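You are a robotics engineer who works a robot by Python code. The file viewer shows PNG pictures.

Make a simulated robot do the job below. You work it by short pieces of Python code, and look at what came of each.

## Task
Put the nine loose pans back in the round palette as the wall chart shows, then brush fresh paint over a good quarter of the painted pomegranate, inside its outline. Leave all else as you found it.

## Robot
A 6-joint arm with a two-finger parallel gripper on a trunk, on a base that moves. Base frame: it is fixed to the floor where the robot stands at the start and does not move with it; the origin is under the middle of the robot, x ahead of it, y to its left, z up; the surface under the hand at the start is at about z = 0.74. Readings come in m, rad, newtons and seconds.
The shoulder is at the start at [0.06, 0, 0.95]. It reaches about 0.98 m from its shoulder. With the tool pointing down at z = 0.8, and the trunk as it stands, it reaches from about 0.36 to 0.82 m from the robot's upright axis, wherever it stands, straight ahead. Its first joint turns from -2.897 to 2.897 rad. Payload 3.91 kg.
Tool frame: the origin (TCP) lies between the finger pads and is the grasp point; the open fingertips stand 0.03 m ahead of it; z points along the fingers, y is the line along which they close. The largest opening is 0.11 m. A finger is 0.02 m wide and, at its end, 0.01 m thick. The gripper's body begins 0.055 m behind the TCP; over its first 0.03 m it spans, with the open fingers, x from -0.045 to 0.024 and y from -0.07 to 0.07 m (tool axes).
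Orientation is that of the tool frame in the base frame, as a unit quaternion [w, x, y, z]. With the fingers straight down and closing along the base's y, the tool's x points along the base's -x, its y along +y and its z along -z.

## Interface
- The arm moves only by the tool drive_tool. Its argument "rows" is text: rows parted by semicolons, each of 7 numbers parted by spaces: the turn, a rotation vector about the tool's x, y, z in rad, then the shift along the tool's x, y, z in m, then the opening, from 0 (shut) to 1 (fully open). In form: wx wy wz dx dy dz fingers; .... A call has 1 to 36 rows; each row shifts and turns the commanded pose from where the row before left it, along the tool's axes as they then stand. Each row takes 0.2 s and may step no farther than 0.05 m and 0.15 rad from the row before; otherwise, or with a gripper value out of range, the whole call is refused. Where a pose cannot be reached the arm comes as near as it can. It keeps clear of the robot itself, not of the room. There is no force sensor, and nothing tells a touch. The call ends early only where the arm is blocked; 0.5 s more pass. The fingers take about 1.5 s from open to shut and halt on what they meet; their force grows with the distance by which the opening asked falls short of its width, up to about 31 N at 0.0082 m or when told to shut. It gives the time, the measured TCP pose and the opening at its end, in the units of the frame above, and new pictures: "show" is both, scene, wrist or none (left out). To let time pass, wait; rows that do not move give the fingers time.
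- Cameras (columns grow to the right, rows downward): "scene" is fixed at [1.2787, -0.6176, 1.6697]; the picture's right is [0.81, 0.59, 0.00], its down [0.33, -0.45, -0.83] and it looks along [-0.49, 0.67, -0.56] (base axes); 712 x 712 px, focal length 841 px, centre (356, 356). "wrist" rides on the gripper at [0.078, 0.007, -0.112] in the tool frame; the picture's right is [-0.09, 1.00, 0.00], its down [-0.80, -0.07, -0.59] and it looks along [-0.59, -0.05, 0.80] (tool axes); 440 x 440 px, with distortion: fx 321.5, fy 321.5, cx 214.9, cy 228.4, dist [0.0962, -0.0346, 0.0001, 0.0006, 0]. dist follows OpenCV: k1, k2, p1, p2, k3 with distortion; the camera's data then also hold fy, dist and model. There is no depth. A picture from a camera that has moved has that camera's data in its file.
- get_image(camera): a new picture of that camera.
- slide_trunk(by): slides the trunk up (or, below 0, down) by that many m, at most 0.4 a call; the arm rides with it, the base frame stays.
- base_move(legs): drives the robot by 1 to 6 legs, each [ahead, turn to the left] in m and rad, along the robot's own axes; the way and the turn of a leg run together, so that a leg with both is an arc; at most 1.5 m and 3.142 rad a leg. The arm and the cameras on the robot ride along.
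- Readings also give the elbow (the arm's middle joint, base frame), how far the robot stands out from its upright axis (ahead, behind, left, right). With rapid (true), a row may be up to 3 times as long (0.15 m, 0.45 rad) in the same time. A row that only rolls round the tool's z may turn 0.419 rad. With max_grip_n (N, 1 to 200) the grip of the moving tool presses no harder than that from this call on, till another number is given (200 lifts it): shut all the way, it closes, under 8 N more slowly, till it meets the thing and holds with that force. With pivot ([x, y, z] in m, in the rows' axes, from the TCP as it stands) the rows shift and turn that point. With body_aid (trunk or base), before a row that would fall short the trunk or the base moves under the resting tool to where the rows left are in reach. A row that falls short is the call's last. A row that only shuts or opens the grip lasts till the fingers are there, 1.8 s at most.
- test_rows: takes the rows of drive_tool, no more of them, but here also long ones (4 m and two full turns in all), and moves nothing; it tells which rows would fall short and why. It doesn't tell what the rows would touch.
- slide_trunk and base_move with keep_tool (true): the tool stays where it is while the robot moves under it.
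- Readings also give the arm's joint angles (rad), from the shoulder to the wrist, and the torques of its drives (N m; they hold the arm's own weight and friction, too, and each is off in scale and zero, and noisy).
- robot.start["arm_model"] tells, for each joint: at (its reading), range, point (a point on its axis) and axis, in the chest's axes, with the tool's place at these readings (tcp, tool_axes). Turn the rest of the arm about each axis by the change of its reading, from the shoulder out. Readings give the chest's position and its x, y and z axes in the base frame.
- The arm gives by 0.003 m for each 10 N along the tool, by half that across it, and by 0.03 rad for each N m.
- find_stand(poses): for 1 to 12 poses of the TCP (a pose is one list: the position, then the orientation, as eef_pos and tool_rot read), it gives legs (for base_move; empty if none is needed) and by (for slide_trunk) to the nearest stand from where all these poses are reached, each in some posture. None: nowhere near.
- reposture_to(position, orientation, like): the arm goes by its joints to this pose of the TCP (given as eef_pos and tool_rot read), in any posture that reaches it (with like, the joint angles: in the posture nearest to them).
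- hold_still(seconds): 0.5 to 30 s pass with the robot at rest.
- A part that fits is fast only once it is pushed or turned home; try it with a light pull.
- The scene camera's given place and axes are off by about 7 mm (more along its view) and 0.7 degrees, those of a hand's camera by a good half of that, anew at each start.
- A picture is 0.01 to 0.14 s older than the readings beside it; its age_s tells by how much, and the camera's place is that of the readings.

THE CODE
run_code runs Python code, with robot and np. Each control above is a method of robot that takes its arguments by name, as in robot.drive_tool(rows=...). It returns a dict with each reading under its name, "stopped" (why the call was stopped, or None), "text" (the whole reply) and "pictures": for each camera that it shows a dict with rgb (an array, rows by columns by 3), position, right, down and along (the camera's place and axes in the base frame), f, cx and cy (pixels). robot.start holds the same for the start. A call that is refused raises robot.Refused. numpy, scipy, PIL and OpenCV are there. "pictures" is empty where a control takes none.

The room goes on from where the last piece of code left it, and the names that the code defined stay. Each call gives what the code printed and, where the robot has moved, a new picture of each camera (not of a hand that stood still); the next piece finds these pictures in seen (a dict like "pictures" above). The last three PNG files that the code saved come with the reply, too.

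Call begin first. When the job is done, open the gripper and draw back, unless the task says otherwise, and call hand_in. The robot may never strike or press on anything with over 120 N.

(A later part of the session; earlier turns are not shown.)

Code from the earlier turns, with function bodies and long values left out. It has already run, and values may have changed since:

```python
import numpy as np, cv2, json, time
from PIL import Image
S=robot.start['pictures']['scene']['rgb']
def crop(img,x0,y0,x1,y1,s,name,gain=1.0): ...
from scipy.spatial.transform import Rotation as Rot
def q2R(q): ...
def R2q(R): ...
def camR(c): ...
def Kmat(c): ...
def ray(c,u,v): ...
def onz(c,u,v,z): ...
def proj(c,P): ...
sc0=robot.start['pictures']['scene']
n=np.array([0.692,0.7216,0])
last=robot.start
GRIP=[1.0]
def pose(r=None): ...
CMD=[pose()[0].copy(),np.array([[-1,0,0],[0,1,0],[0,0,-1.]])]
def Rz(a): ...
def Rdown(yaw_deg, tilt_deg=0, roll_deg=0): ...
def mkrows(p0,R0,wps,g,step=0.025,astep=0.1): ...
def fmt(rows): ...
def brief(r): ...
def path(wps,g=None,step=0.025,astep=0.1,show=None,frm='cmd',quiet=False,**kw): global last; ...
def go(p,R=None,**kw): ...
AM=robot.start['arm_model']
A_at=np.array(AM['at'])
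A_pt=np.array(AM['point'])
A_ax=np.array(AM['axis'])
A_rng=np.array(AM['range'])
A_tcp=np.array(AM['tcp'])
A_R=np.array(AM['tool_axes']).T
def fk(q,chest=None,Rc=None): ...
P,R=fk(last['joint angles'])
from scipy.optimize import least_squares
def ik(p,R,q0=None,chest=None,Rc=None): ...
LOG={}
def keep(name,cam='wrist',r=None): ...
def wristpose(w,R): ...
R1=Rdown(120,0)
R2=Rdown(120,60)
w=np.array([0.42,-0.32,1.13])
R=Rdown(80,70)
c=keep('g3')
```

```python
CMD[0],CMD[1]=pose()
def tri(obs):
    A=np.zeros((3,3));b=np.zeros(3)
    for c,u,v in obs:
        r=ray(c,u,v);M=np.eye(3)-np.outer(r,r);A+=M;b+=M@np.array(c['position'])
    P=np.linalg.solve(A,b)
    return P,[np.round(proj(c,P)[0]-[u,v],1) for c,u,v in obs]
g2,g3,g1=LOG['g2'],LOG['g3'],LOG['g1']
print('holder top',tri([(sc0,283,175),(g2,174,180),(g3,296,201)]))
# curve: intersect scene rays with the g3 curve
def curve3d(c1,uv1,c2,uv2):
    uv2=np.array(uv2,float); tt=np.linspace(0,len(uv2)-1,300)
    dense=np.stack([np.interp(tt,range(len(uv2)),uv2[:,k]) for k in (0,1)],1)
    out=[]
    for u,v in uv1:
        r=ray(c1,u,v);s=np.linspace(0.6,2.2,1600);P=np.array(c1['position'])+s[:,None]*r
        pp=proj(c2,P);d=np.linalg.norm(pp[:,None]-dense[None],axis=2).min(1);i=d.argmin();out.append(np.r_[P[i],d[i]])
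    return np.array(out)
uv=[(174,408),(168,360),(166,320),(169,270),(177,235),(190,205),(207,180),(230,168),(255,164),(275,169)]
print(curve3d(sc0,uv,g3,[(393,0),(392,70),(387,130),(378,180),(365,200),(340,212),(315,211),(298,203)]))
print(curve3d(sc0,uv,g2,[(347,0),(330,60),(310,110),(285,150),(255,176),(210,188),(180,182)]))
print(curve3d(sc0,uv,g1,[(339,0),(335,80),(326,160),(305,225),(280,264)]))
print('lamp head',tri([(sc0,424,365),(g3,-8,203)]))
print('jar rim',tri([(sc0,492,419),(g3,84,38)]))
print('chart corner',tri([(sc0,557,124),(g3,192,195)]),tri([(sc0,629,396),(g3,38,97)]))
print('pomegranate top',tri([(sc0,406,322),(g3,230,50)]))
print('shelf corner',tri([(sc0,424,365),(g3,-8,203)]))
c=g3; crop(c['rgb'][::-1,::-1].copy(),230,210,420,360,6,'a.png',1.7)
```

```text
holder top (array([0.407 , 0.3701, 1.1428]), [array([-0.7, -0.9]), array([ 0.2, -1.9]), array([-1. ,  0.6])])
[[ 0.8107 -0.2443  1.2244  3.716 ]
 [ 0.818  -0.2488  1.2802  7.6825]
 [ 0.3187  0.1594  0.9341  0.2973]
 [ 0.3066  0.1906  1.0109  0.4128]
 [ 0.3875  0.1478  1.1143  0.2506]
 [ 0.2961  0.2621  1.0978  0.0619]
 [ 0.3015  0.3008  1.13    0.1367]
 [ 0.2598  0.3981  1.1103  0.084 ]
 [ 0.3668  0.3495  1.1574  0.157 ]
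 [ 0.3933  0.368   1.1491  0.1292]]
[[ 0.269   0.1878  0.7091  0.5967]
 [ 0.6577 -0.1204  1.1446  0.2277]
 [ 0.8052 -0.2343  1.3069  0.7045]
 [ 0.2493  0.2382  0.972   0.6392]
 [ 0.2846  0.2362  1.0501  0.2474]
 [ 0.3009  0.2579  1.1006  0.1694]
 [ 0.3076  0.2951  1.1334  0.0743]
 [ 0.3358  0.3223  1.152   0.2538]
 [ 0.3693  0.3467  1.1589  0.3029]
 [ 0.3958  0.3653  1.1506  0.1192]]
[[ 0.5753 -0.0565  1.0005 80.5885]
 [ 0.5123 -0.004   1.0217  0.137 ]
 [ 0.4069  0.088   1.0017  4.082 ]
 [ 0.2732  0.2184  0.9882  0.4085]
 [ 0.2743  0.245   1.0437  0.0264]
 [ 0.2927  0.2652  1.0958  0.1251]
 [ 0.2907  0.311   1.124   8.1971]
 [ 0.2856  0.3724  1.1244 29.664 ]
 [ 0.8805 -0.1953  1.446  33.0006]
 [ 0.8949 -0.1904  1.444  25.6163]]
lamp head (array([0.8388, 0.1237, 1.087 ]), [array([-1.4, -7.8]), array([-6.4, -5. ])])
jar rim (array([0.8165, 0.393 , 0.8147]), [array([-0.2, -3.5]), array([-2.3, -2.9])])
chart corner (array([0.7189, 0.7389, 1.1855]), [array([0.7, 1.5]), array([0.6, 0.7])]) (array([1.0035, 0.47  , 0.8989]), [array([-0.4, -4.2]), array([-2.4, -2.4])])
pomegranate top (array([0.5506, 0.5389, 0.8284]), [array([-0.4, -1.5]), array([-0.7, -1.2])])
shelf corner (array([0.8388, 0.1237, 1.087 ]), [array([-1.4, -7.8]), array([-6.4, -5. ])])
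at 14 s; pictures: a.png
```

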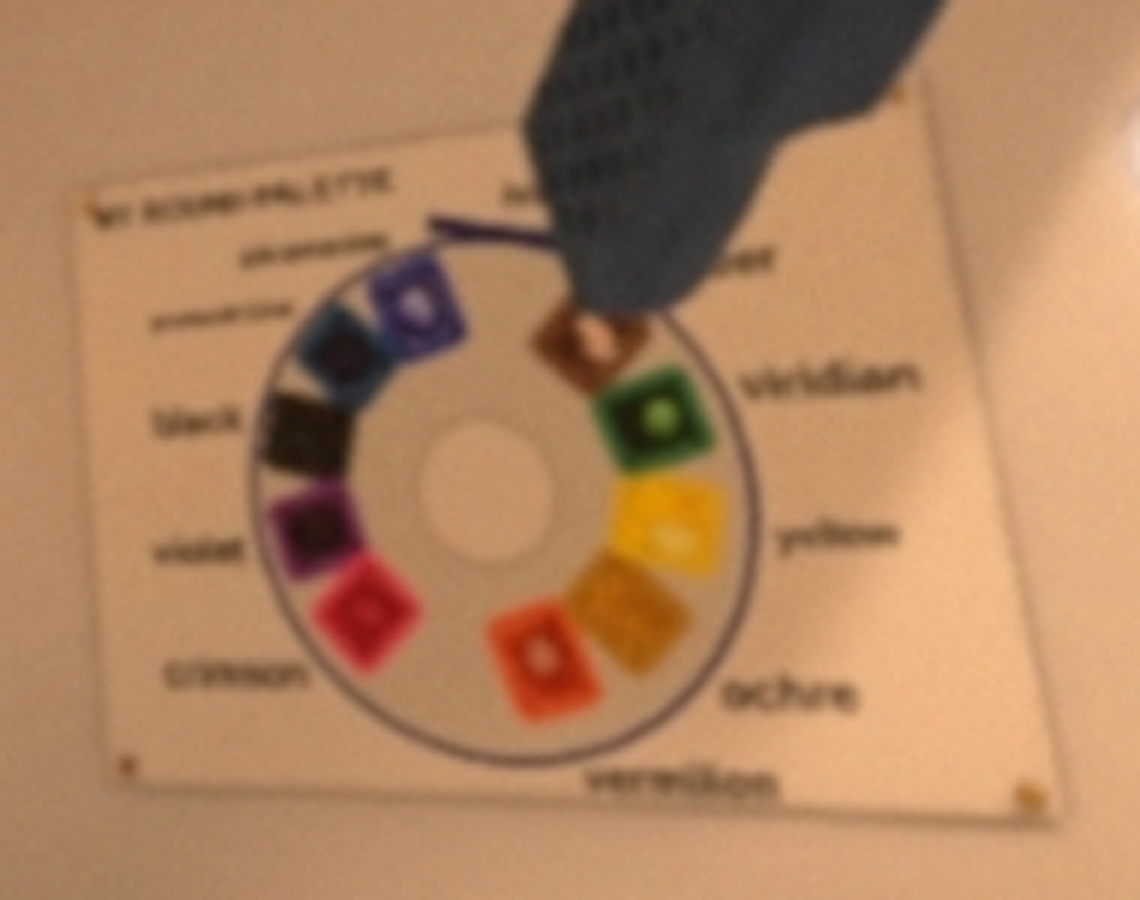

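```python
def dens(P,d=0.005):
    P=np.array(P,float);o=[]
    for a,b in zip(P[:-1],P[1:]):
        n=max(1,int(np.linalg.norm(b-a)/d)); o+=[a+(b-a)*k/n for k in range(n)]
    return np.array(o+[P[-1]])
GOOSE=[(0.344,0.128,0.78),(0.333,0.14,0.86),(0.312,0.165,0.93),(0.29,0.205,1.0),(0.284,0.237,1.05),(0.298,0.26,1.10),(0.305,0.297,1.132),(0.336,0.322,1.152),(0.368,0.348,1.158),(0.395,0.366,1.15),(0.407,0.37,1.135)]
OBS={'goose':(dens(GOOSE),0.008),
     'holder':(dens([np.array([0.407,0.37,1.115])-0.042*n,np.array([0.407,0.37,1.115])+0.042*n]),0.02),
     'lamphead':(np.array([[0.83,0.125,1.085]]),0.06),
     'lampneck':(dens([(0.845,0.168,0.85),(0.86,0.18,0.97),(0.90,0.2,1.06),(0.85,0.14,1.09)]),0.02),
     'lampbase':(np.array([[0.845,0.168,0.78]]),0.065),
     'clamp':(dens([(0.344,0.128,0.76),(0.385,0.17,0.755)]),0.03)}
def capsules(q,chest=None,Rc=None,op=0.11):
    P,R=fk(q,chest,Rc); T=P[-1]; tl=lambda x,y,z:T+R@np.array([x,y,z])
    f=(P[5]-P[4]);f/=np.linalg.norm(f); ax=np.cross(f,R[:,2]); ax=ax/np.linalg.norm(ax) if np.linalg.norm(ax)>1e-3 else R[:,1]
    h=op/2+0.008
    return {'upper':(P[1],P[3],0.065),'elbow':(P[3],P[4],0.065),'fore':(P[4],P[5],0.045),'wrist':(P[5]-0.02*ax,P[5]+0.02*ax,0.052),
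      'flange':(P[5],tl(0,0,-0.11),0.045),'body':(tl(-0.01,-0.04,-0.085),tl(-0.01,0.04,-0.085),0.042),
      'cam':(tl(0.04,0.007,-0.125),tl(0.082,0.007,-0.125),0.025),
      'f1':(tl(0,h,-0.06),tl(0,h-0.003,0.02),0.013),'f2':(tl(0,-h,-0.06),tl(0,-h+0.003,0.02),0.013)}
def segd(X,a,b):
    d=b-a;s=np.clip((X-a)@d/(d@d+1e-12),0,1);return np.linalg.norm(X-(a+s[:,None]*d),axis=1)
def clear(q,chest=None,Rc=None,op=0.11):
    best=(9,'','')
    for k,(a,b,r) in capsules(q,chest,Rc,op).items():
        for o,(X,ro) in OBS.items():
            d=segd(X,a,b).min()-r-ro
            if d<best[0]: best=(round(float(d),4),k,o)
    return best
def checkpath(wps,op=0.11,start=None,q0=None,chest=None,Rc=None,verbose=True):
    p,R=start or pose(); q=np.array(last['joint angles'] if q0 is None else q0); worst=(9,);we=0
    for p1,R1 in wps:
        p1=np.array(p1,float);R1=R if R1 is None else R1;wv=Rot.from_matrix(R.T@R1).as_rotvec()
        N=max(1,int(max(np.linalg.norm(p1-p)/0.015,np.linalg.norm(wv)/0.1)))
        for k in range(1,N+1):
            q,e=ik(p+(p1-p)*k/N,R@Rot.from_rotvec(wv*k/N).as_matrix(),q,chest,Rc); we=max(we,e)
            c=clear(q,chest,Rc,op)
            if c[0]<worst[0]: worst=c
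        p,R=p1,R1
    if verbose: print('check: clearance',worst,'ik err %.4f'%we,'q_end',np.round(q,2))
    return worst[0],we,q
def mv(wps,minc=0.015,op=None,**kw):
    if isinstance(wps,tuple): wps=[wps]
    d,e,q=checkpath(wps,op=op if op is not None else max(last['opening'],0.11*kw.get('g',0) if kw.get('g') else 0),verbose=not kw.get('quiet',False))
    assert d>minc and e<1e-3,('refused by own check',d,e)
    kw.setdefault('frm','meas')
    return path(wps,**kw)
# overlay check
im=S.copy()
for k,(a,b,r) in capsules(robot.start['joint angles'],robot.start['chest position']).items():
    for P in dens([a,b],0.02):
        uv=proj(sc0,P)[0];rr=r*840.7/((P-sc0['position'])@sc0['along']);cv2.circle(im,tuple(int(x) for x in uv),int(rr),(0,255,0),1)
for o,(X,ro) in OBS.items():
    for P in X[::3]:
        uv=proj(sc0,P)[0];rr=ro*840.7/((P-sc0['position'])@sc0['along']);cv2.circle(im,tuple(int(x) for x in uv),int(rr),(255,0,255),1)
crop(im,0,40,540,580,2,'a.png')
print(clear(robot.start['joint angles']))
r=mv([([0.52,-0.08,0.95],Rdown(60,20)),([0.58,0.06,0.87],Rdown(45,0))])
c=keep('p1'); Image.fromarray(c['rgb']).resize((1100,1100),Image.BICUBIC).save('b.png')
```

```text
(0.0709, 'wrist', 'holder')
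check: clearance (0.1447, 'wrist', 'lamphead') ik err 0.0000 q_end [-0.12  0.48  0.    1.8   0.    0.86 -0.67]
t=18.0 pos [0.5813 0.0577 0.8702] open 0.1101 stopped None q [-0.113, 0.48, 0.0, 1.798, -0.007, 0.862, -0.668] chestz 0.95
   err mm [ 1.3 -2.3  0.2] rot [-0.0048 -0.0041  0.0031]
at 18 s; pictures: scene, wrist, a.png, b.png
```

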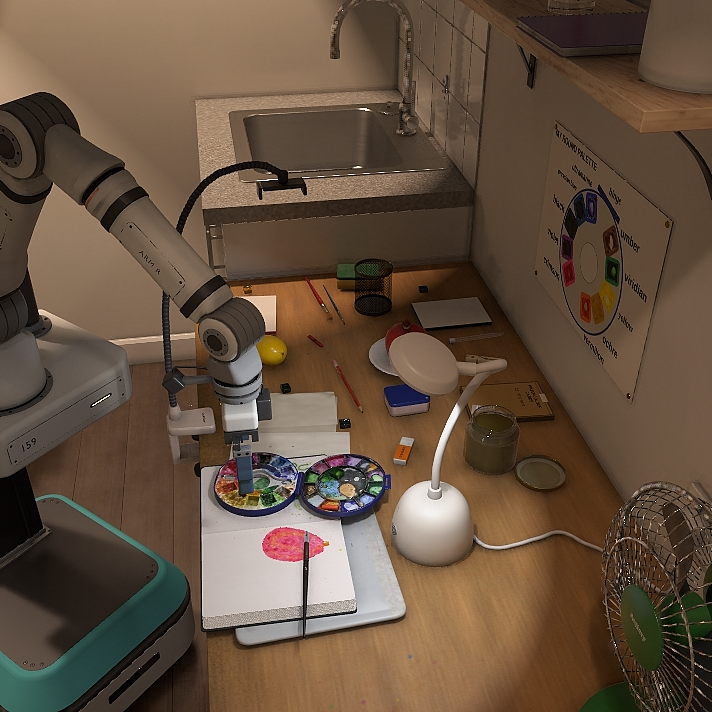

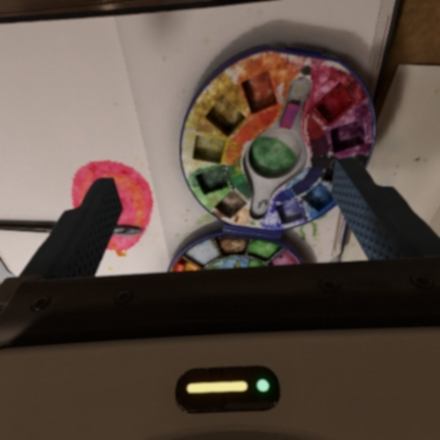

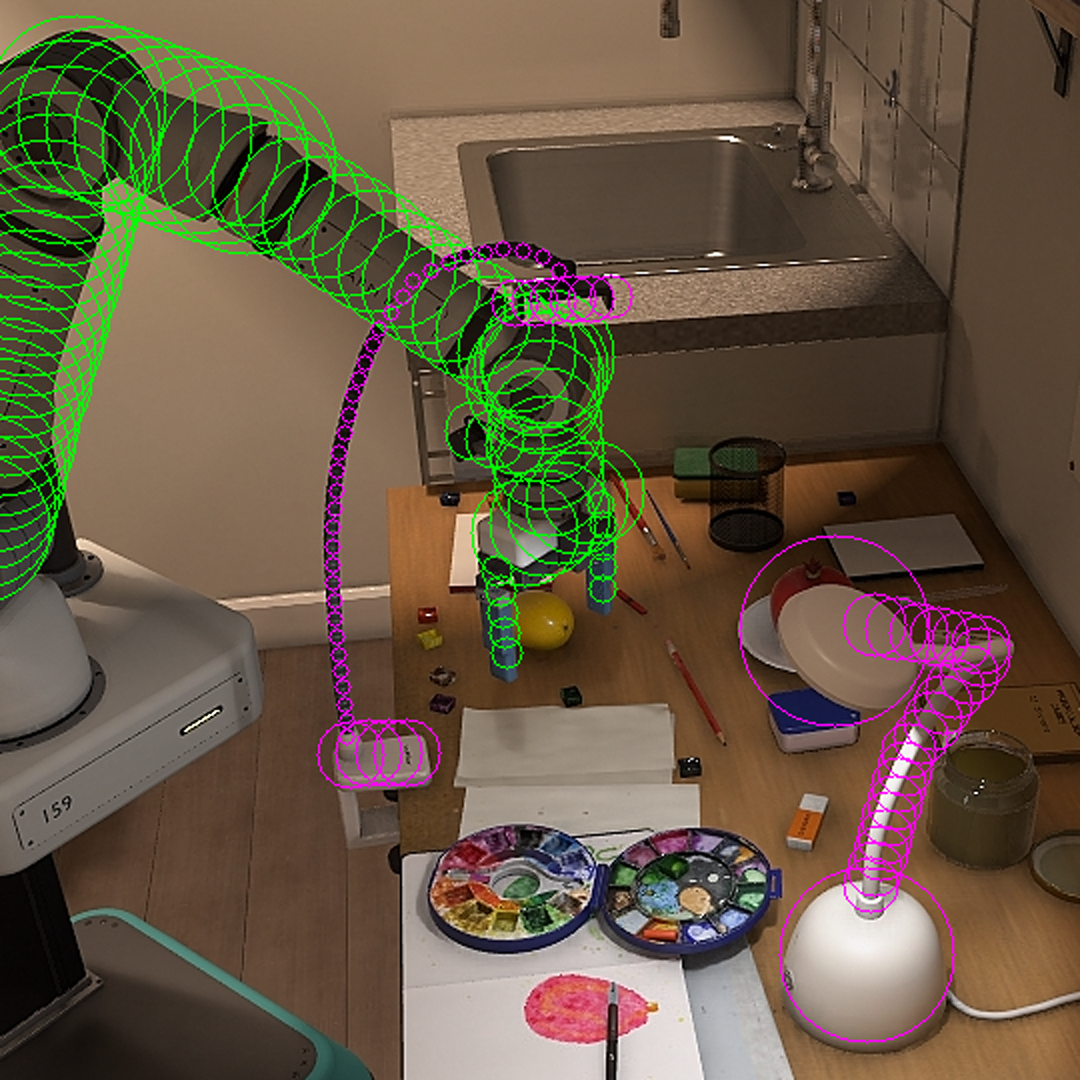

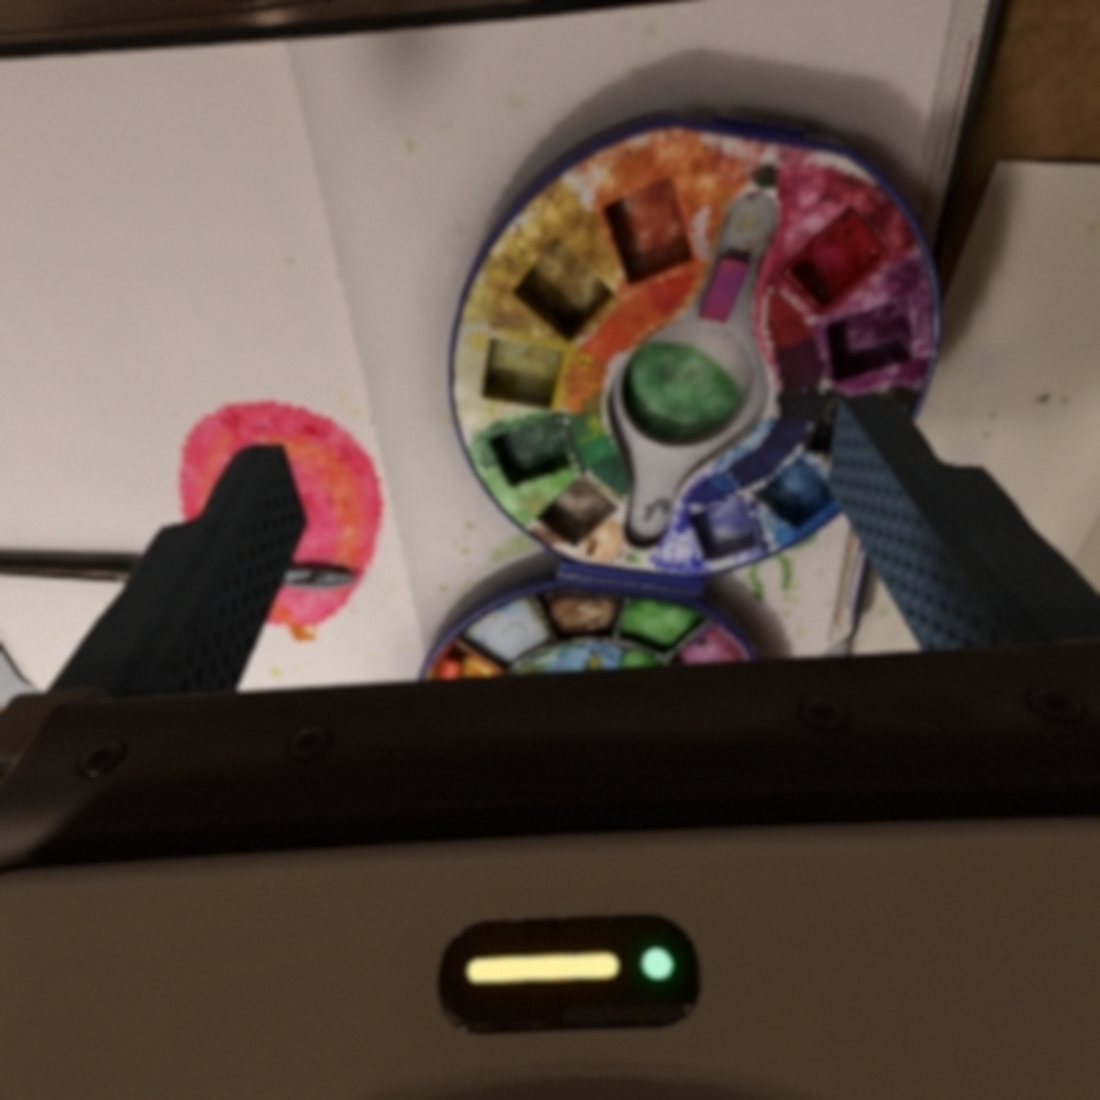

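```python
p0,p1=LOG['pal0'],LOG['p1']
print(tri([(p0,271.5,31.5),(p1,306,70),(sc0,218,478)]))
print(tri([(p0,271.5,31.5),(p1,306,70)]), tri([(p0,302,101),(p1,272,157)]))
print('pom crown',tri([(p0,258,246),(p1,121,253)]))
def camtool(c):
    R=c['tR'];return R.T@(np.array(c['position'])-c['tp']), R.T@camR(c)
for k in ('pal0','p1','g1','g3'): print(camtool(LOG[k]))
```

```text
(array([0.5175, 0.0712, 0.7617]), [array([-7.7, -9.2]), array([-6.5, -7.7]), array([ 7.5, -3.9])])
(array([0.5197, 0.0728, 0.781 ]), [array([-1.9, -2.9]), array([-0.8,  4.3])]) (array([0.5706, 0.1011, 0.7676]), [array([-0.7, -2.3]), array([-1. ,  2.5])])
pom crown (array([0.7335, 0.0679, 0.752 ]), [array([ 0.4, -1.3]), array([-1.4,  1. ])])
(array([ 0.0789,  0.0077, -0.1119]), array([[-0.0844, -0.8019, -0.5913],
       [ 0.9965, -0.0679, -0.0502],
       [ 0.0001, -0.5934,  0.8049]]))
(array([ 0.0777,  0.0075, -0.1132]), array([[-0.0898, -0.8014, -0.5913],
       [ 0.9961, -0.0728, -0.0527],
       [-0.0007, -0.5936,  0.8048]]))
(array([ 0.0771,  0.0052, -0.1135]), array([[-0.0888, -0.8021, -0.5905],
       [ 0.9961, -0.0724, -0.0514],
       [-0.0017, -0.5929,  0.8053]]))
(array([ 0.0777,  0.0061, -0.1114]), array([[-0.0874, -0.7995, -0.5942],
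       [ 0.9962, -0.0716, -0.0502],
       [-0.0024, -0.5963,  0.8027]]))
at 18 s; pictures: none, as the robot has not moved
```

```python
CT_p=np.array([0.078,0.007,-0.112]); CT_R=np.mean([camtool(LOG[k])[1] for k in ('pal0','p1','g1','g3','g0','g2')],0)
U,_,Vt=np.linalg.svd(CT_R);CT_R=U@Vt
def viewpose(target,R,dist,uv=(220,125)):
    d=CT_R@np.array([(uv[0]-214.9)/321.5,(uv[1]-228.4)/321.5,1]);d/=np.linalg.norm(d)
    return np.array(target)-R@(CT_p+d*dist)
def keep(name,cam='wrist',wait=0.5):
    global last
    if wait: last=robot.hold_still(seconds=wait)
    g=robot.get_image(camera=cam); c=dict(g['pictures'][cam]); c['tp'],c['tR']=pose(); c['open']=last['opening']; c['q']=np.array(last['joint angles']); c['chest']=np.array(last['chest position']); c['Rc']=np.array(last['chest axes']).T; LOG[name]=c; return c
g=robot.get_image(camera='wrist'); print(g['text'], list(g.keys()))
PC=np.array([0.573,0.098,0.775])
views=[(45,0,0,0.20),(90,0,0,0.20),(135,0,0,0.20),(160,-15,0,0.20),(110,-20,0,0.2),(70,15,0,0.22),(20,-20,0,0.2),(0,0,0,0.20),(-45,0,0,0.20),(-90,0,0,0.2),(-135,0,0,0.2),(-100,-20,0,0.2),(-50,12,0,0.23),(0,-10,15,0.24),(45,-10,-15,0.24),(45,-15,0,0.28)]
for i,(y,tl_,ro,d) in enumerate(views):
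    R=Rdown(y,tl_,ro);p=viewpose(PC,R,d)
    tipz=min((p+R@np.array([sx*0.01,sy*0.065,0.03]))[2] for sx in(-1,1) for sy in (-1,1))
    print(i,p,'tipz %.3f'%tipz)
```

```text
taken ['stopped', 'text', 'taken', 'pictures']
0 [0.5863 0.1048 0.8525] tipz 0.823
1 [0.5776 0.1122 0.8525] tipz 0.823
2 [0.5662 0.1113 0.8525] tipz 0.823
3 [0.5429 0.1139 0.8462] tipz 0.815
4 [0.5637 0.137  0.843 ] tipz 0.811
5 [0.5711 0.0801 0.8702] tipz 0.839
6 [0.612  0.1073 0.843 ] tipz 0.811
7 [0.5872 0.0934 0.8525] tipz 0.823
8 [0.5798 0.0847 0.8525] tipz 0.823
9 [0.5684 0.0838 0.8525] tipz 0.823
10 [0.5597 0.0912 0.8525] tipz 0.823
11 [0.5615 0.0596 0.843 ] tipz 0.811
12 [0.5585 0.1087 0.8796] tipz 0.848
13 [0.5936 0.0641 0.8835] tipz 0.837
14 [0.5695 0.1311 0.8856] tipz 0.839
15 [0.5959 0.1157 0.9261] tipz 0.894
at 18 s; pictures: none, as the robot has not moved
```

```python
def montage(imgs,name,cols=4,s=1.0):
    imgs=[cv2.resize(i,None,fx=s,fy=s,interpolation=cv2.INTER_CUBIC) if s!=1 else i for i in imgs]
    h,w=imgs[0].shape[:2];rows=int(np.ceil(len(imgs)/cols));M=np.zeros((rows*h,cols*w,3),np.uint8)
    for i,im in enumerate(imgs): M[i//cols*h:i//cols*h+h,i%cols*w:i%cols*w+w]=im
    Image.fromarray(M).save(name)
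for i,(y,tl_,ro,d) in enumerate(views):
    R=Rdown(y,tl_,ro);p=viewpose(PC,R,d)
    r=mv((p,R),quiet=True,astep=0.12); assert not r['stopped']
    keep('cal%d'%i)
montage([LOG['cal%d'%i]['rgb'][:280] for i in range(16)],'a.png',4,0.8)
```

```text
at 54 s; pictures: scene, wrist, a.png
```

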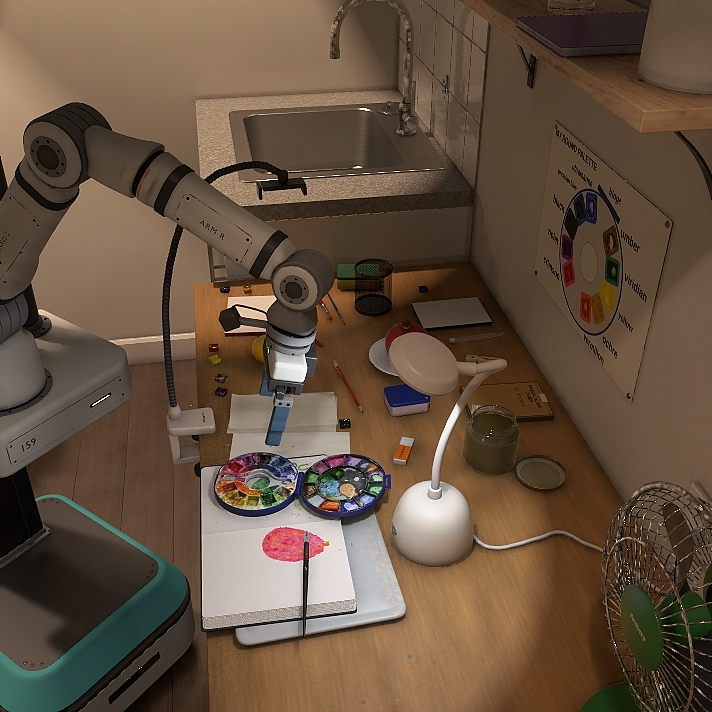

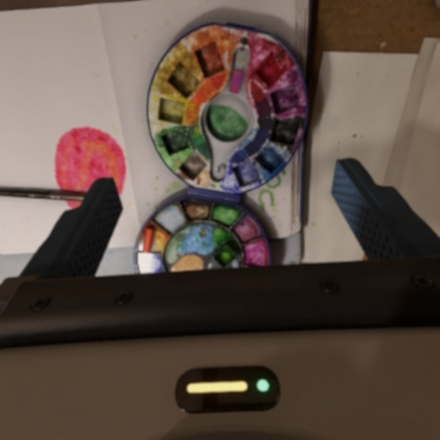

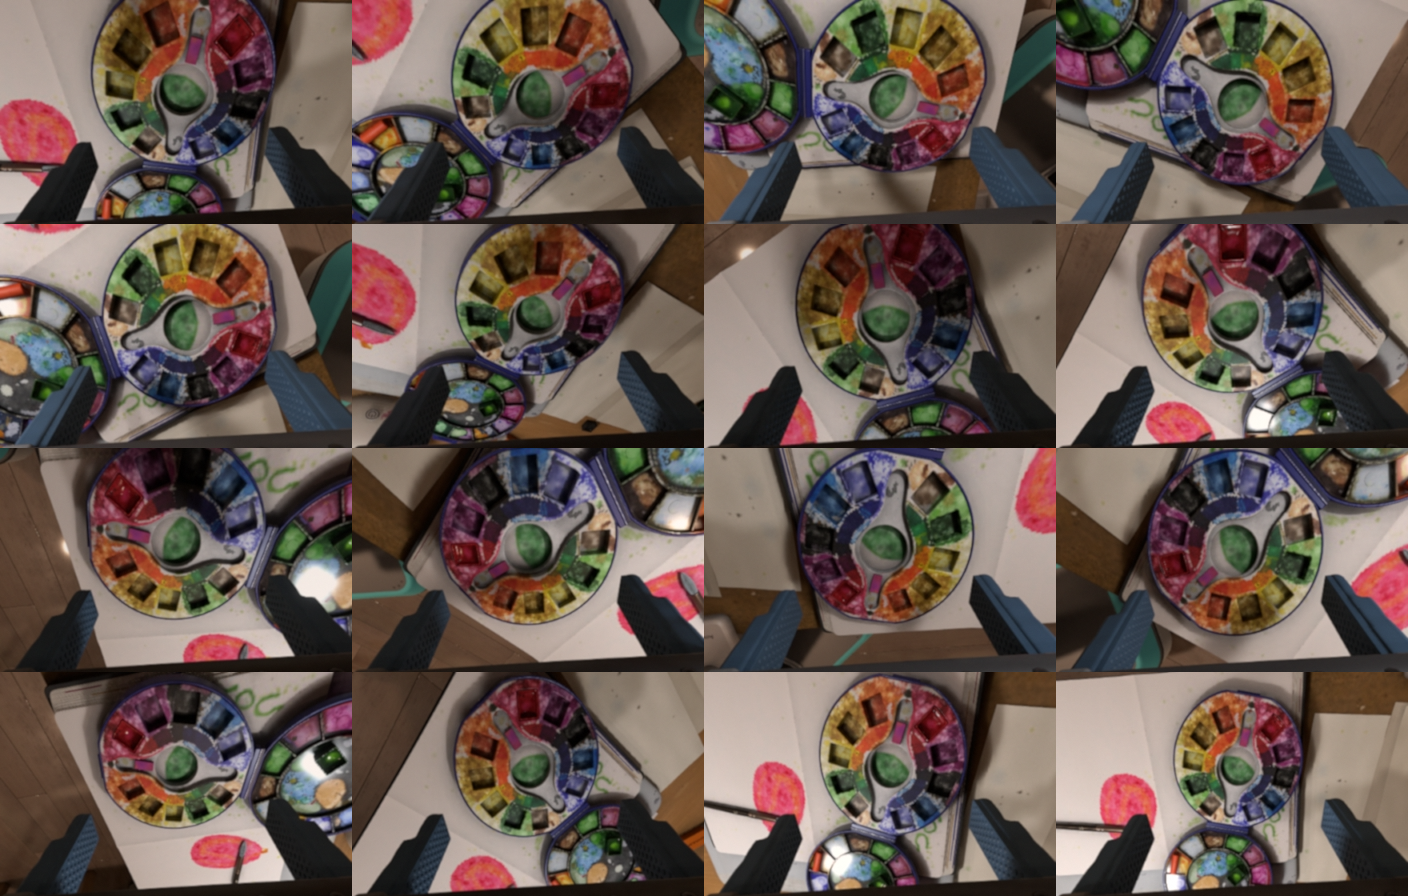

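```python
def rect(c,ctr,half,res,z=None,ang=0,mask=None,interp=cv2.INTER_CUBIC):
    # top view: picture up = direction ang (deg), right = ang-90
    z=ctr[2] if z is None else z
    N=int(round(2*half/res)); g=(np.arange(N)-(N-1)/2)*res
    a=np.radians(ang);up=np.array([np.cos(a),np.sin(a)]);rt=np.array([np.sin(a),-np.cos(a)])
    XY=np.array(ctr[:2])+g[None,:,None]*rt-g[:,None,None]*up
    P=np.concatenate([XY,np.full((N,N,1),z)],2).reshape(-1,3)
    uv=proj(c,P).reshape(N,N,2).astype(np.float32)
    im=cv2.remap(c['rgb'],uv[...,0],uv[...,1],interp)
    if mask is not None:
        m=cv2.remap(mask,uv[...,0],uv[...,1],cv2.INTER_NEAREST); return im,m,uv
    return im
FM=np.ones((440,440),np.uint8)
cv2.fillPoly(FM,[np.array([(0,275),(14,268),(60,205),(78,198),(94,174),(117,174),(127,208),(100,270),(360,254),(328,195),(330,154),(360,154),(380,180),(398,183),(440,228),(440,440),(0,440)])],0)
FM[:3]=0;FM[:,:3]=0;FM[:,-3:]=0
CAL=['cal%d'%i for i in range(16)]+['p1']
ims=[rect(LOG[k],PC,0.075,0.0004,0.777) for k in CAL[:16]]
montage(ims,'a.png',4,0.8)
```

```text
at 54 s; pictures: a.png
```

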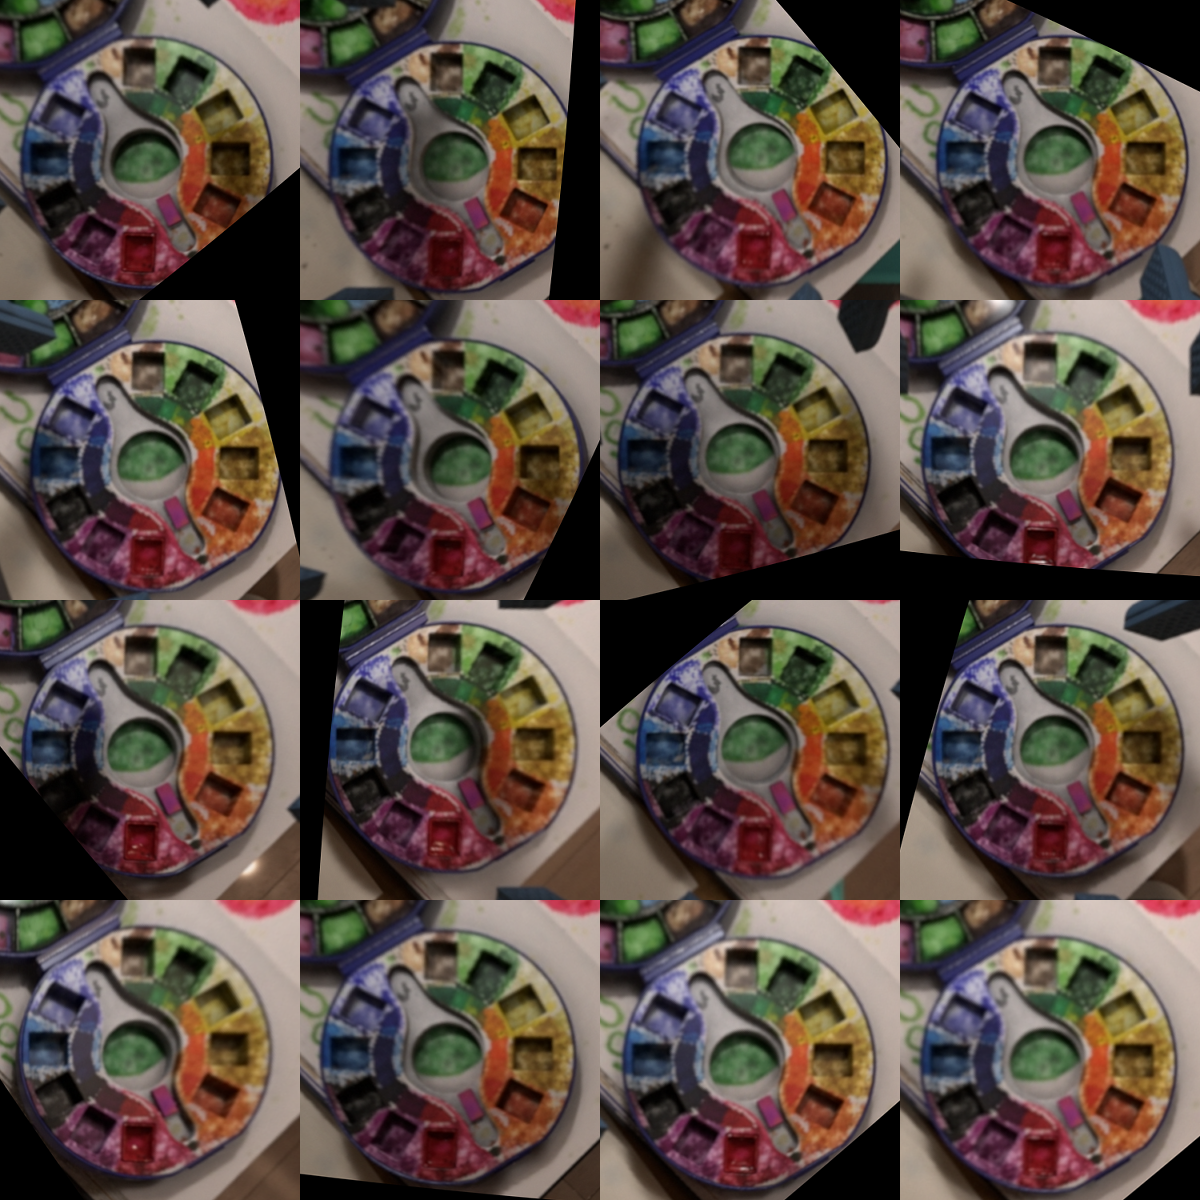

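```python
def hp(im,s=6):
    f=np.log(im.astype(np.float32)+12); return f-cv2.GaussianBlur(f,(0,0),s)
def subpix(res):
    _,mx,_,(x,y)=cv2.minMaxLoc(res)
    if 0<x<res.shape[1]-1 and 0<y<res.shape[0]-1:
        dx=(res[y,x-1]-res[y,x+1])/(2*(res[y,x-1]-2*mx+res[y,x+1])-1e-12);dy=(res[y-1,x]-res[y+1,x])/(2*(res[y-1,x]-2*mx+res[y+1,x])-1e-12)
        return x+dx,y+dy,mx
    return x,y,0
def bil(A,x,y): return cv2.getRectSubPix(A,(1,1),(float(x),float(y)))[0,0]
def track(cams,ctr,half,z,ref,res=0.0004,W=11,Sr=5,glob=True,npts=300,fmask=None,thr=0.8):
    D=[rect(c,ctr,half,res,z,mask=FM) for c in cams]
    H=[hp(d[0]) for d in D]; M=[cv2.erode(d[1],np.ones((2*W+1,2*W+1),np.uint8)) for d in D]
    g=cv2.cvtColor(D[ref][0],cv2.COLOR_RGB2GRAY);N=g.shape[0]
    mm=M[ref].copy();B=W+Sr+25;mm[:B]=0;mm[-B:]=0;mm[:,:B]=0;mm[:,-B:]=0
    if fmask is not None: mm=mm*fmask
    F=cv2.goodFeaturesToTrack(np.log(g.astype(np.float32)+12),npts,0.01,9,mask=mm,blockSize=7)[:,0].astype(int)
    obs=[]
    for j in range(len(cams)):
        off=(0,0)
        if glob:
            a=N//2;T=H[ref][a-100:a+100,a-100:a+100];r_=cv2.matchTemplate(H[j][a-124:a+124,a-124:a+124],T,cv2.TM_CCOEFF_NORMED);_,_,_,(x,y)=cv2.minMaxLoc(r_);off=(x-24,y-24)
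        for i,(x,y) in enumerate(F):
            X,Y=x+off[0],y+off[1]
            if not M[j][Y,X]: continue
            r_=cv2.matchTemplate(H[j][Y-W-Sr:Y+W+Sr+1,X-W-Sr:X+W+Sr+1],H[ref][y-W:y+W+1,x-W:x+W+1],cv2.TM_CCOEFF_NORMED)
            dx,dy,mx=subpix(r_)
            if mx>thr:
                xx,yy=X+dx-Sr,Y+dy-Sr
                obs.append((j,i,bil(D[j][2][...,0].copy(),xx,yy),bil(D[j][2][...,1].copy(),xx,yy),mx))
    return np.array(obs),F,D
cams=[LOG[k] for k in CAL]
obs,F,D=track(cams,PC,0.09,0.777,15,npts=400)
cnt=np.bincount(obs[:,1].astype(int),minlength=len(F));print(len(obs),len(F),(cnt>=8).sum(),np.bincount(obs[:,0].astype(int)))
from scipy.sparse import lil_matrix
def projv(pos,Rc,P):
    X=np.einsum('ni,nij->nj',P-pos,Rc);x=X[:,0]/X[:,2];y=X[:,1]/X[:,2];d=[0.0962,-0.0346,0.0001,0.0006]
    r2=x*x+y*y;k=1+d[0]*r2+d[1]*r2*r2
    return np.stack([321.5*(x*k+2*d[2]*x*y+d[3]*(r2+2*x*x))+214.9,321.5*(y*k+d[2]*(r2+2*y*y)+2*d[3]*x*y)+228.4],1)
def toolfromcam(c):
    R=camR(c);U,_,Vt=np.linalg.svd(R);R=U@Vt;Rt=R@CT_R.T;return np.array(c['position'])-Rt@CT_p,Rt
def BA(cams,obs,tools,sp=0.0005,sr=0.0015,minobs=8,he0=None):
    cnt=np.bincount(obs[:,1].astype(int));ids=np.where(cnt>=minobs)[0];o=obs[np.isin(obs[:,1],ids)]
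    J=o[:,0].astype(int);I=np.searchsorted(ids,o[:,1].astype(int));nc=len(cams);npnt=len(ids)
    P0=np.array([tri([(cams[j],u,v) for j,u,v in zip(J[I==i],o[I==i,2],o[I==i,3])])[0] for i in range(npnt)])
    tp=np.array([t[0] for t in tools]);tR=np.array([t[1] for t in tools])
    def unpack(x):
        he=x[:6];dv=x[6:6+6*nc].reshape(nc,6);P=x[6+6*nc:].reshape(-1,3)
        Rt=Rot.from_rotvec(dv[:,3:]).as_matrix()@tR;pt=tp+dv[:,:3]
        pos=pt+Rt@(CT_p+he[:3]);Rc=Rt@Rot.from_rotvec(he[3:]).as_matrix()@CT_R
        return he,dv,P,pos,Rc
    def f(x):
        he,dv,P,pos,Rc=unpack(x);e=(projv(pos[J],Rc[J],P[I])-o[:,2:4])/0.3
        e=e/np.sqrt(np.sqrt(1+(e**2).sum(1,keepdims=True)/4))
        return np.r_[e.ravel(),(dv/np.array([sp]*3+[sr]*3)).ravel(),he/np.array([0.005]*3+[0.01]*3)]
    x0=np.r_[np.zeros(6+6*nc),P0.ravel()]
    Sp=lil_matrix((2*len(o)+6*nc+6,len(x0)),dtype=int)
    for k in range(len(o)):
        Sp[2*k:2*k+2,:6]=1;Sp[2*k:2*k+2,6+6*J[k]:12+6*J[k]]=1;Sp[2*k:2*k+2,6+6*nc+3*I[k]:9+6*nc+3*I[k]]=1
    for k in range(6*nc): Sp[2*len(o)+k,6+k]=1
    for k in range(6): Sp[2*len(o)+6*nc+k,k]=1
    from scipy.optimize._numdiff import approx_derivative,group_columns
    from scipy.sparse.linalg import spsolve
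    Sp=Sp.tocsr();gr=group_columns(Sp);x=x0
    for it in range(25):
        Jm=approx_derivative(f,x,method='2-point',abs_step=1e-7,sparsity=(Sp,gr));r=f(x);Hs=(Jm.T@Jm).tocsc();dx=spsolve(Hs,-Jm.T@r);x=x+dx
        if np.abs(dx[:6]).max()<1e-6: break
    he,dv,P,pos,Rc=unpack(x);e=projv(pos[J],Rc[J],P[I])-o[:,2:4]
    cov=np.linalg.inv(Hs.toarray())
    print('he mm',he[:3]*1000,'rot',he[3:],'sd',np.sqrt(np.diag(cov)[:6])*1000,'med px',np.median(np.linalg.norm(e,axis=1)),'dv sd',dv.std(0)*1000)
    return dict(he=he,dv=dv,P=P,pos=pos,Rc=Rc,ids=ids,e=e,I=I,J=J)
B1=BA(cams,obs,[(c['tp'],c['tR']) for c in cams])
B2=BA(cams,obs,[toolfromcam(c) for c in cams])
print(np.percentile(B2['P'][:,2],[5,25,50,75,95]))
```

```text
4721 400 330 [267 249 242 339 336 208 326 258 233 222 219 330 203 339 320 400 230]
he mm [ 5.927  -3.828  -7.9584] rot [ 0.0039 -0.008   0.0003] sd [0.4078 0.2142 1.2243 0.5526 0.5277 2.3487] med px 0.2586538657542961 dv sd [0.6251 0.3907 0.6401 0.9719 1.1375 0.8764]
he mm [ 5.6622 -3.6973 -8.1827] rot [ 0.0035 -0.0079 -0.0003] sd [0.407  0.2063 1.2228 0.5463 0.5161 2.2808] med px 0.23909602427928686 dv sd [0.544  0.6358 0.7455 0.878  1.001  0.8376]
[0.7664 0.772  0.773  0.7735 0.7739]
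at 54 s; pictures: none, as the robot has not moved
```

```python
def avgtool(c):
    p2,R2=toolfromcam(c);return (c['tp']+p2)/2, Rot.from_matrix([c['tR'],R2]).mean().as_matrix()
B3=BA(cams,obs,[avgtool(c) for c in cams],sp=0.00045,sr=0.001)
HE=B3['he'].copy()
def mkcam(c,tool=None,he=None):
    he=HE if he is None else he
    p,R=tool or avgtool(c);d=dict(c);Rc=R@Rot.from_rotvec(he[3:]).as_matrix()@CT_R
    d['position']=p+R@(CT_p+he[:3]);d['right'],d['down'],d['along']=Rc.T;d['tool']=(p,R);return d
def toolcam(c,he=None): return mkcam(c,(np.zeros(3),np.eye(3)),he)
def draw(c,polys,box,s,gain=1.5,name=None,cols=None,img=None):
    x0,y0,x1,y1=box;im=cv2.resize((c['rgb'] if img is None else img)[y0:y1,x0:x1],None,fx=s,fy=s,interpolation=cv2.INTER_CUBIC)
    im=np.clip(255*(im/255.*gain)**0.8,0,255).astype(np.uint8).copy()
    for k,P in enumerate(polys):
        uv=(proj(c,P)-[x0,y0]+0.5)*s-0.5
        cv2.polylines(im,[np.round(uv*16).astype(np.int32)],False,(cols[k] if cols else (0,255,0)),1,cv2.LINE_AA,4)
    if name: Image.fromarray(im).save(name)
    return im
def fingerpolys(op):
    o=[]
    for s in (-1,1):
        a,b=s*op/2,s*(op/2+0.01)
        o.append([(0.01,a,0),(0.01,a,0.03),(-0.01,a,0.03),(-0.01,a,0)]);o.append([(0.01,a,0.03),(0.01,b,0.03),(0.01,b,0.01)])
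    return o
med=np.percentile(np.array([c['rgb'] for c in cams]),60,axis=0).astype(np.uint8)
c=LOG['cal1']
a=[]
for he in (np.zeros(6),HE):
    tc=toolcam(c,he)
    a+=[draw(tc,fingerpolys(0.11),(60,150,150,240),6,img=med,gain=2.2),draw(tc,fingerpolys(0.11),(310,140,400,230),6,img=med,gain=2.2)]
montage(a,'a.png',2)
```

```text
he mm [ 5.8054 -3.7416 -8.1411] rot [ 0.0038 -0.008  -0.0002] sd [0.3687 0.1815 1.1066 0.4506 0.4278 1.9171] med px 0.24000682527608416 dv sd [0.4324 0.4019 0.6357 0.5294 0.6166 0.5758]
at 54 s; pictures: a.png
```

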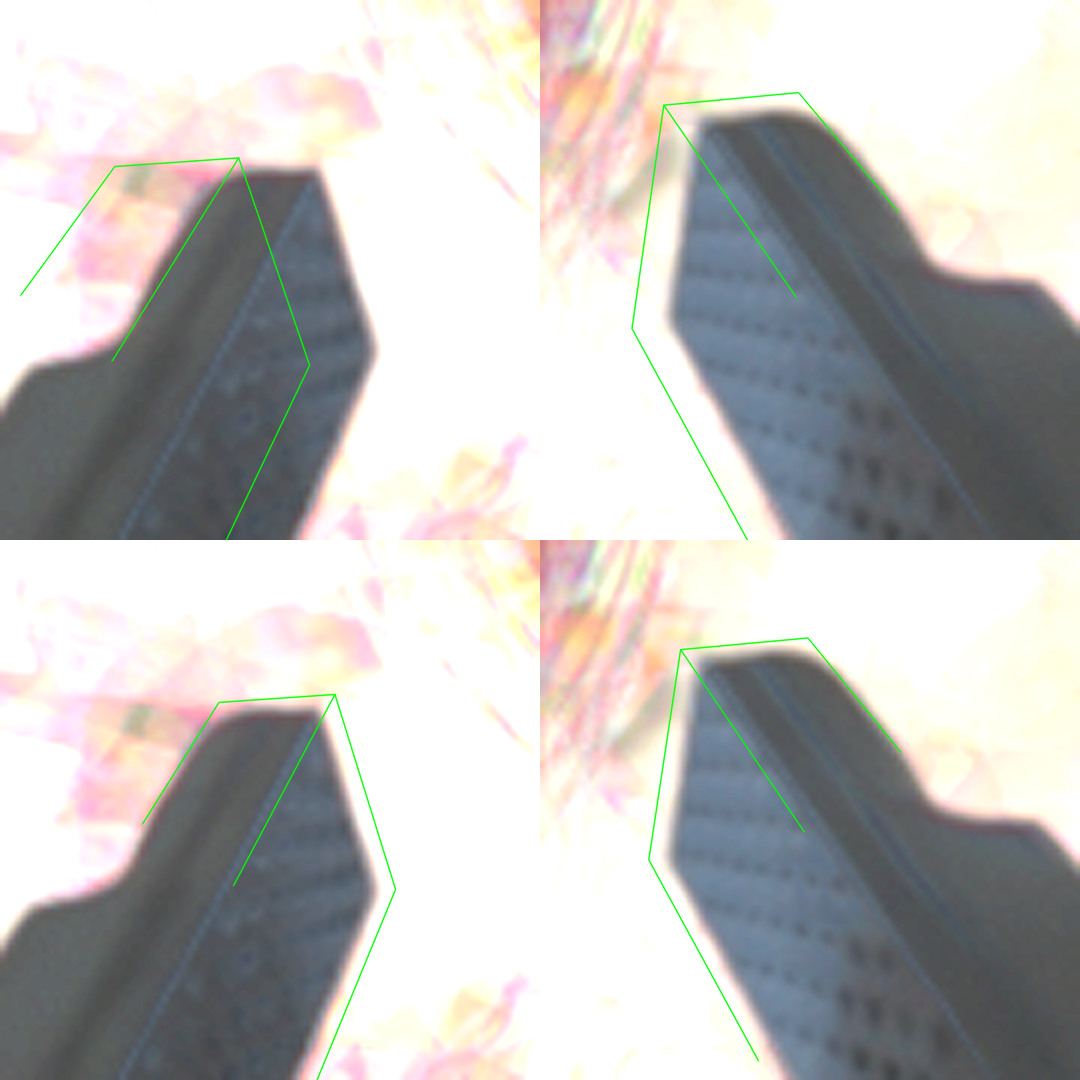

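```python
def grip(g,n=1,**kw):
    global last
    GRIP[0]=g
    last=robot.drive_tool(rows='; '.join(['0 0 0 0 0 0 %.5f'%g]*n),**kw); return last
r=mv(([0.68,-0.07,0.84],Rdown(-45)))
for o in (0.11,0.09,0.06,0.04,0.024,0.016,0.0):
    r=grip(o/0.11,2); c=keep('f%03d'%int(o*1000)); print(o,last['opening'],last['eef_pos'],last['tool_rot'],c['position'])
montage([LOG['f%03d'%int(o*1000)]['rgb'][100:290] for o in (0.11,0.09,0.06,0.04,0.024,0.016,0.0)],'a.png',2,1.5)
```

```text
check: clearance (0.0689, 'wrist', 'lamphead') ik err 0.0000 q_end [ 0.11  0.74  0.    1.43 -0.    0.98  0.67]
t=57.8 pos [ 0.6802 -0.0719  0.8406] open 0.1101 stopped None q [0.115, 0.738, 0.0, 1.426, -0.003, 0.983, 0.679] chestz 0.95
   err mm [ 0.2 -1.9  0.6] rot [-0.0014  0.0071 -0.0068]
0.11 0.1101 [0.6799, -0.072, 0.8402] [-0.003, 0.384, 0.923, -0.002] [ 0.6302 -0.0099  0.9505]
0.09 0.0897 [0.6798, -0.0724, 0.839] [-0.003, 0.384, 0.923, -0.002] [ 0.6304 -0.0099  0.9503]
0.06 0.0602 [0.6808, -0.0724, 0.84] [-0.003, 0.384, 0.923, -0.002] [ 0.6306 -0.0099  0.951 ]
0.04 0.04 [0.6806, -0.0721, 0.8391] [-0.003, 0.384, 0.923, -0.002] [ 0.6305 -0.01    0.9505]
0.024 0.0241 [0.6808, -0.0721, 0.8388] [-0.003, 0.384, 0.923, -0.002] [ 0.6307 -0.01    0.9502]
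0.016 0.0161 [0.6792, -0.0722, 0.8402] [-0.003, 0.384, 0.923, -0.002] [ 0.6286 -0.0118  0.9515]
0.0 0.0003 [0.6794, -0.0722, 0.8399] [-0.003, 0.384, 0.923, -0.002] [ 0.6288 -0.0118  0.9512]
at 68 s; pictures: scene, wrist, a.png
```

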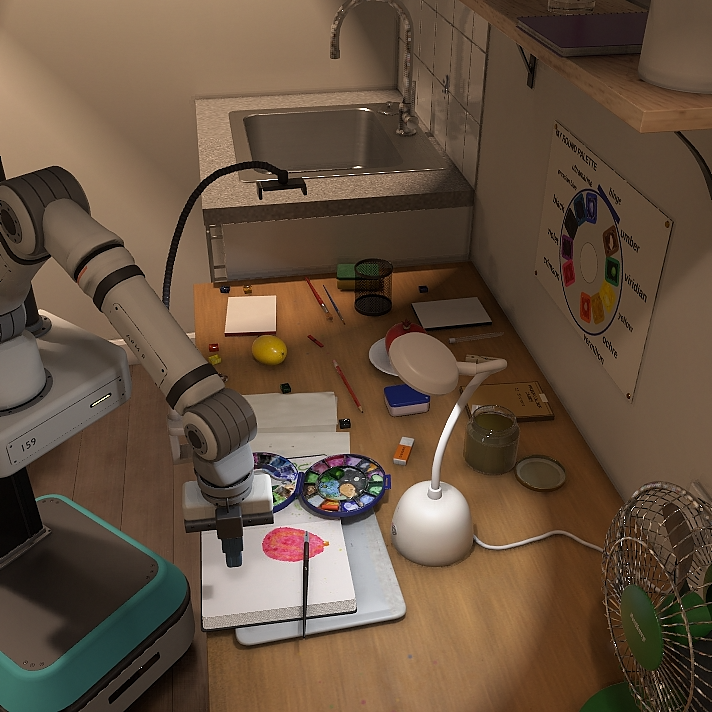

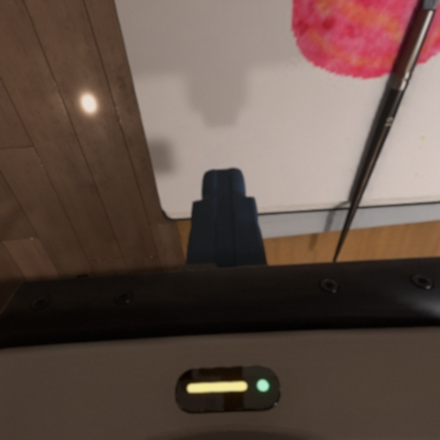

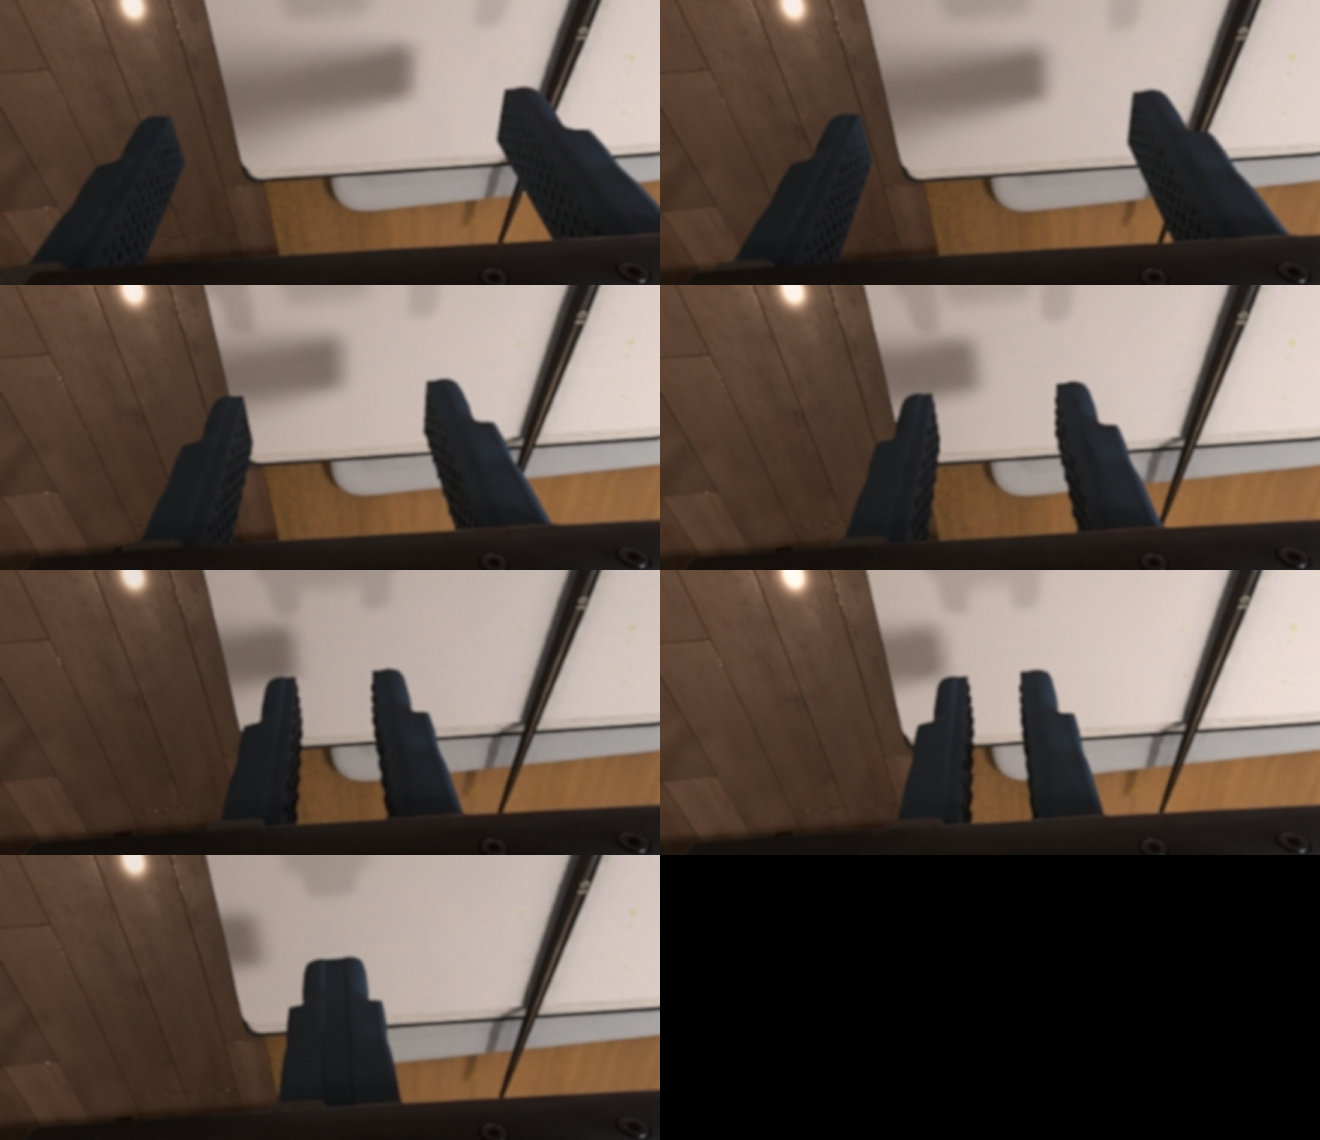

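```python
def rectplane(c,o,ex,ey,nx,ny,res,img=None):
    gx=(np.arange(nx)-(nx-1)/2)*res;gy=(np.arange(ny)-(ny-1)/2)*res
    P=np.array(o)+gx[None,:,None]*np.array(ex)+gy[:,None,None]*np.array(ey)
    uv=proj(c,P.reshape(-1,3)).reshape(ny,nx,2).astype(np.float32)
    return cv2.remap(c['rgb'] if img is None else img,uv[...,0],uv[...,1],cv2.INTER_CUBIC),gx,gy
ims=[]
def edge(prof,g,lo,hi):
    m=(g>=lo)&(g<=hi);p=prof[m];x=g[m];d=np.abs(np.gradient(p));d=np.where(d>0.4*d.max(),d,0);return (d*x).sum()/d.sum()
for o in (0.11,0.09,0.06,0.04,0.024,0.016,0.0):
    c=LOG['f%03d'%int(o*1000)];tc=toolcam(c)
    im,gx,gy=rectplane(tc,(0.009,0,0.02),(0,1,0),(0,0,1),1400,350,0.0001);ims.append(im)
    g=im.astype(float).mean(2);h=c['open']/2
    row=g[(gy>-0.001)&(gy<0.002)].mean(0)
    eo=edge(row,gx,h+0.007,h+0.014); el=edge(row,gx,-h-0.014,-h-0.007)
    col=g[:,(gx>h+0.003)&(gx<h+0.006)].mean(1);col2=g[:,(gx<-h-0.003)&(gx>-h-0.006)].mean(1)
    print(o,'outer R %.2f L %.2f'%((eo-h)*1000,(el+h)*1000),'tip z R %.2f L %.2f'%(20+1000*edge(col,gy,0.003,0.016),20+1000*edge(col2,gy,0.003,0.016)))
montage([np.clip(i*1.5,0,255).astype(np.uint8) for i in (ims[0],ims[2],ims[5],ims[6])],'a.png',1,0.8)
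```

```text
0.11 outer R 12.37 L -11.06 tip z R 30.08 L 30.55
0.09 outer R 11.09 L -11.16 tip z R 30.22 L 30.46
0.06 outer R 10.88 L -11.16 tip z R 30.36 L 30.33
0.04 outer R 10.95 L -11.89 tip z R 30.24 L 30.69
0.024 outer R 10.91 L -10.73 tip z R 30.31 L 30.53
0.016 outer R 10.91 L -10.74 tip z R 30.27 L 30.14
0.0 outer R 9.94 L -9.68 tip z R 30.56 L 30.76
at 68 s; pictures: a.png
```

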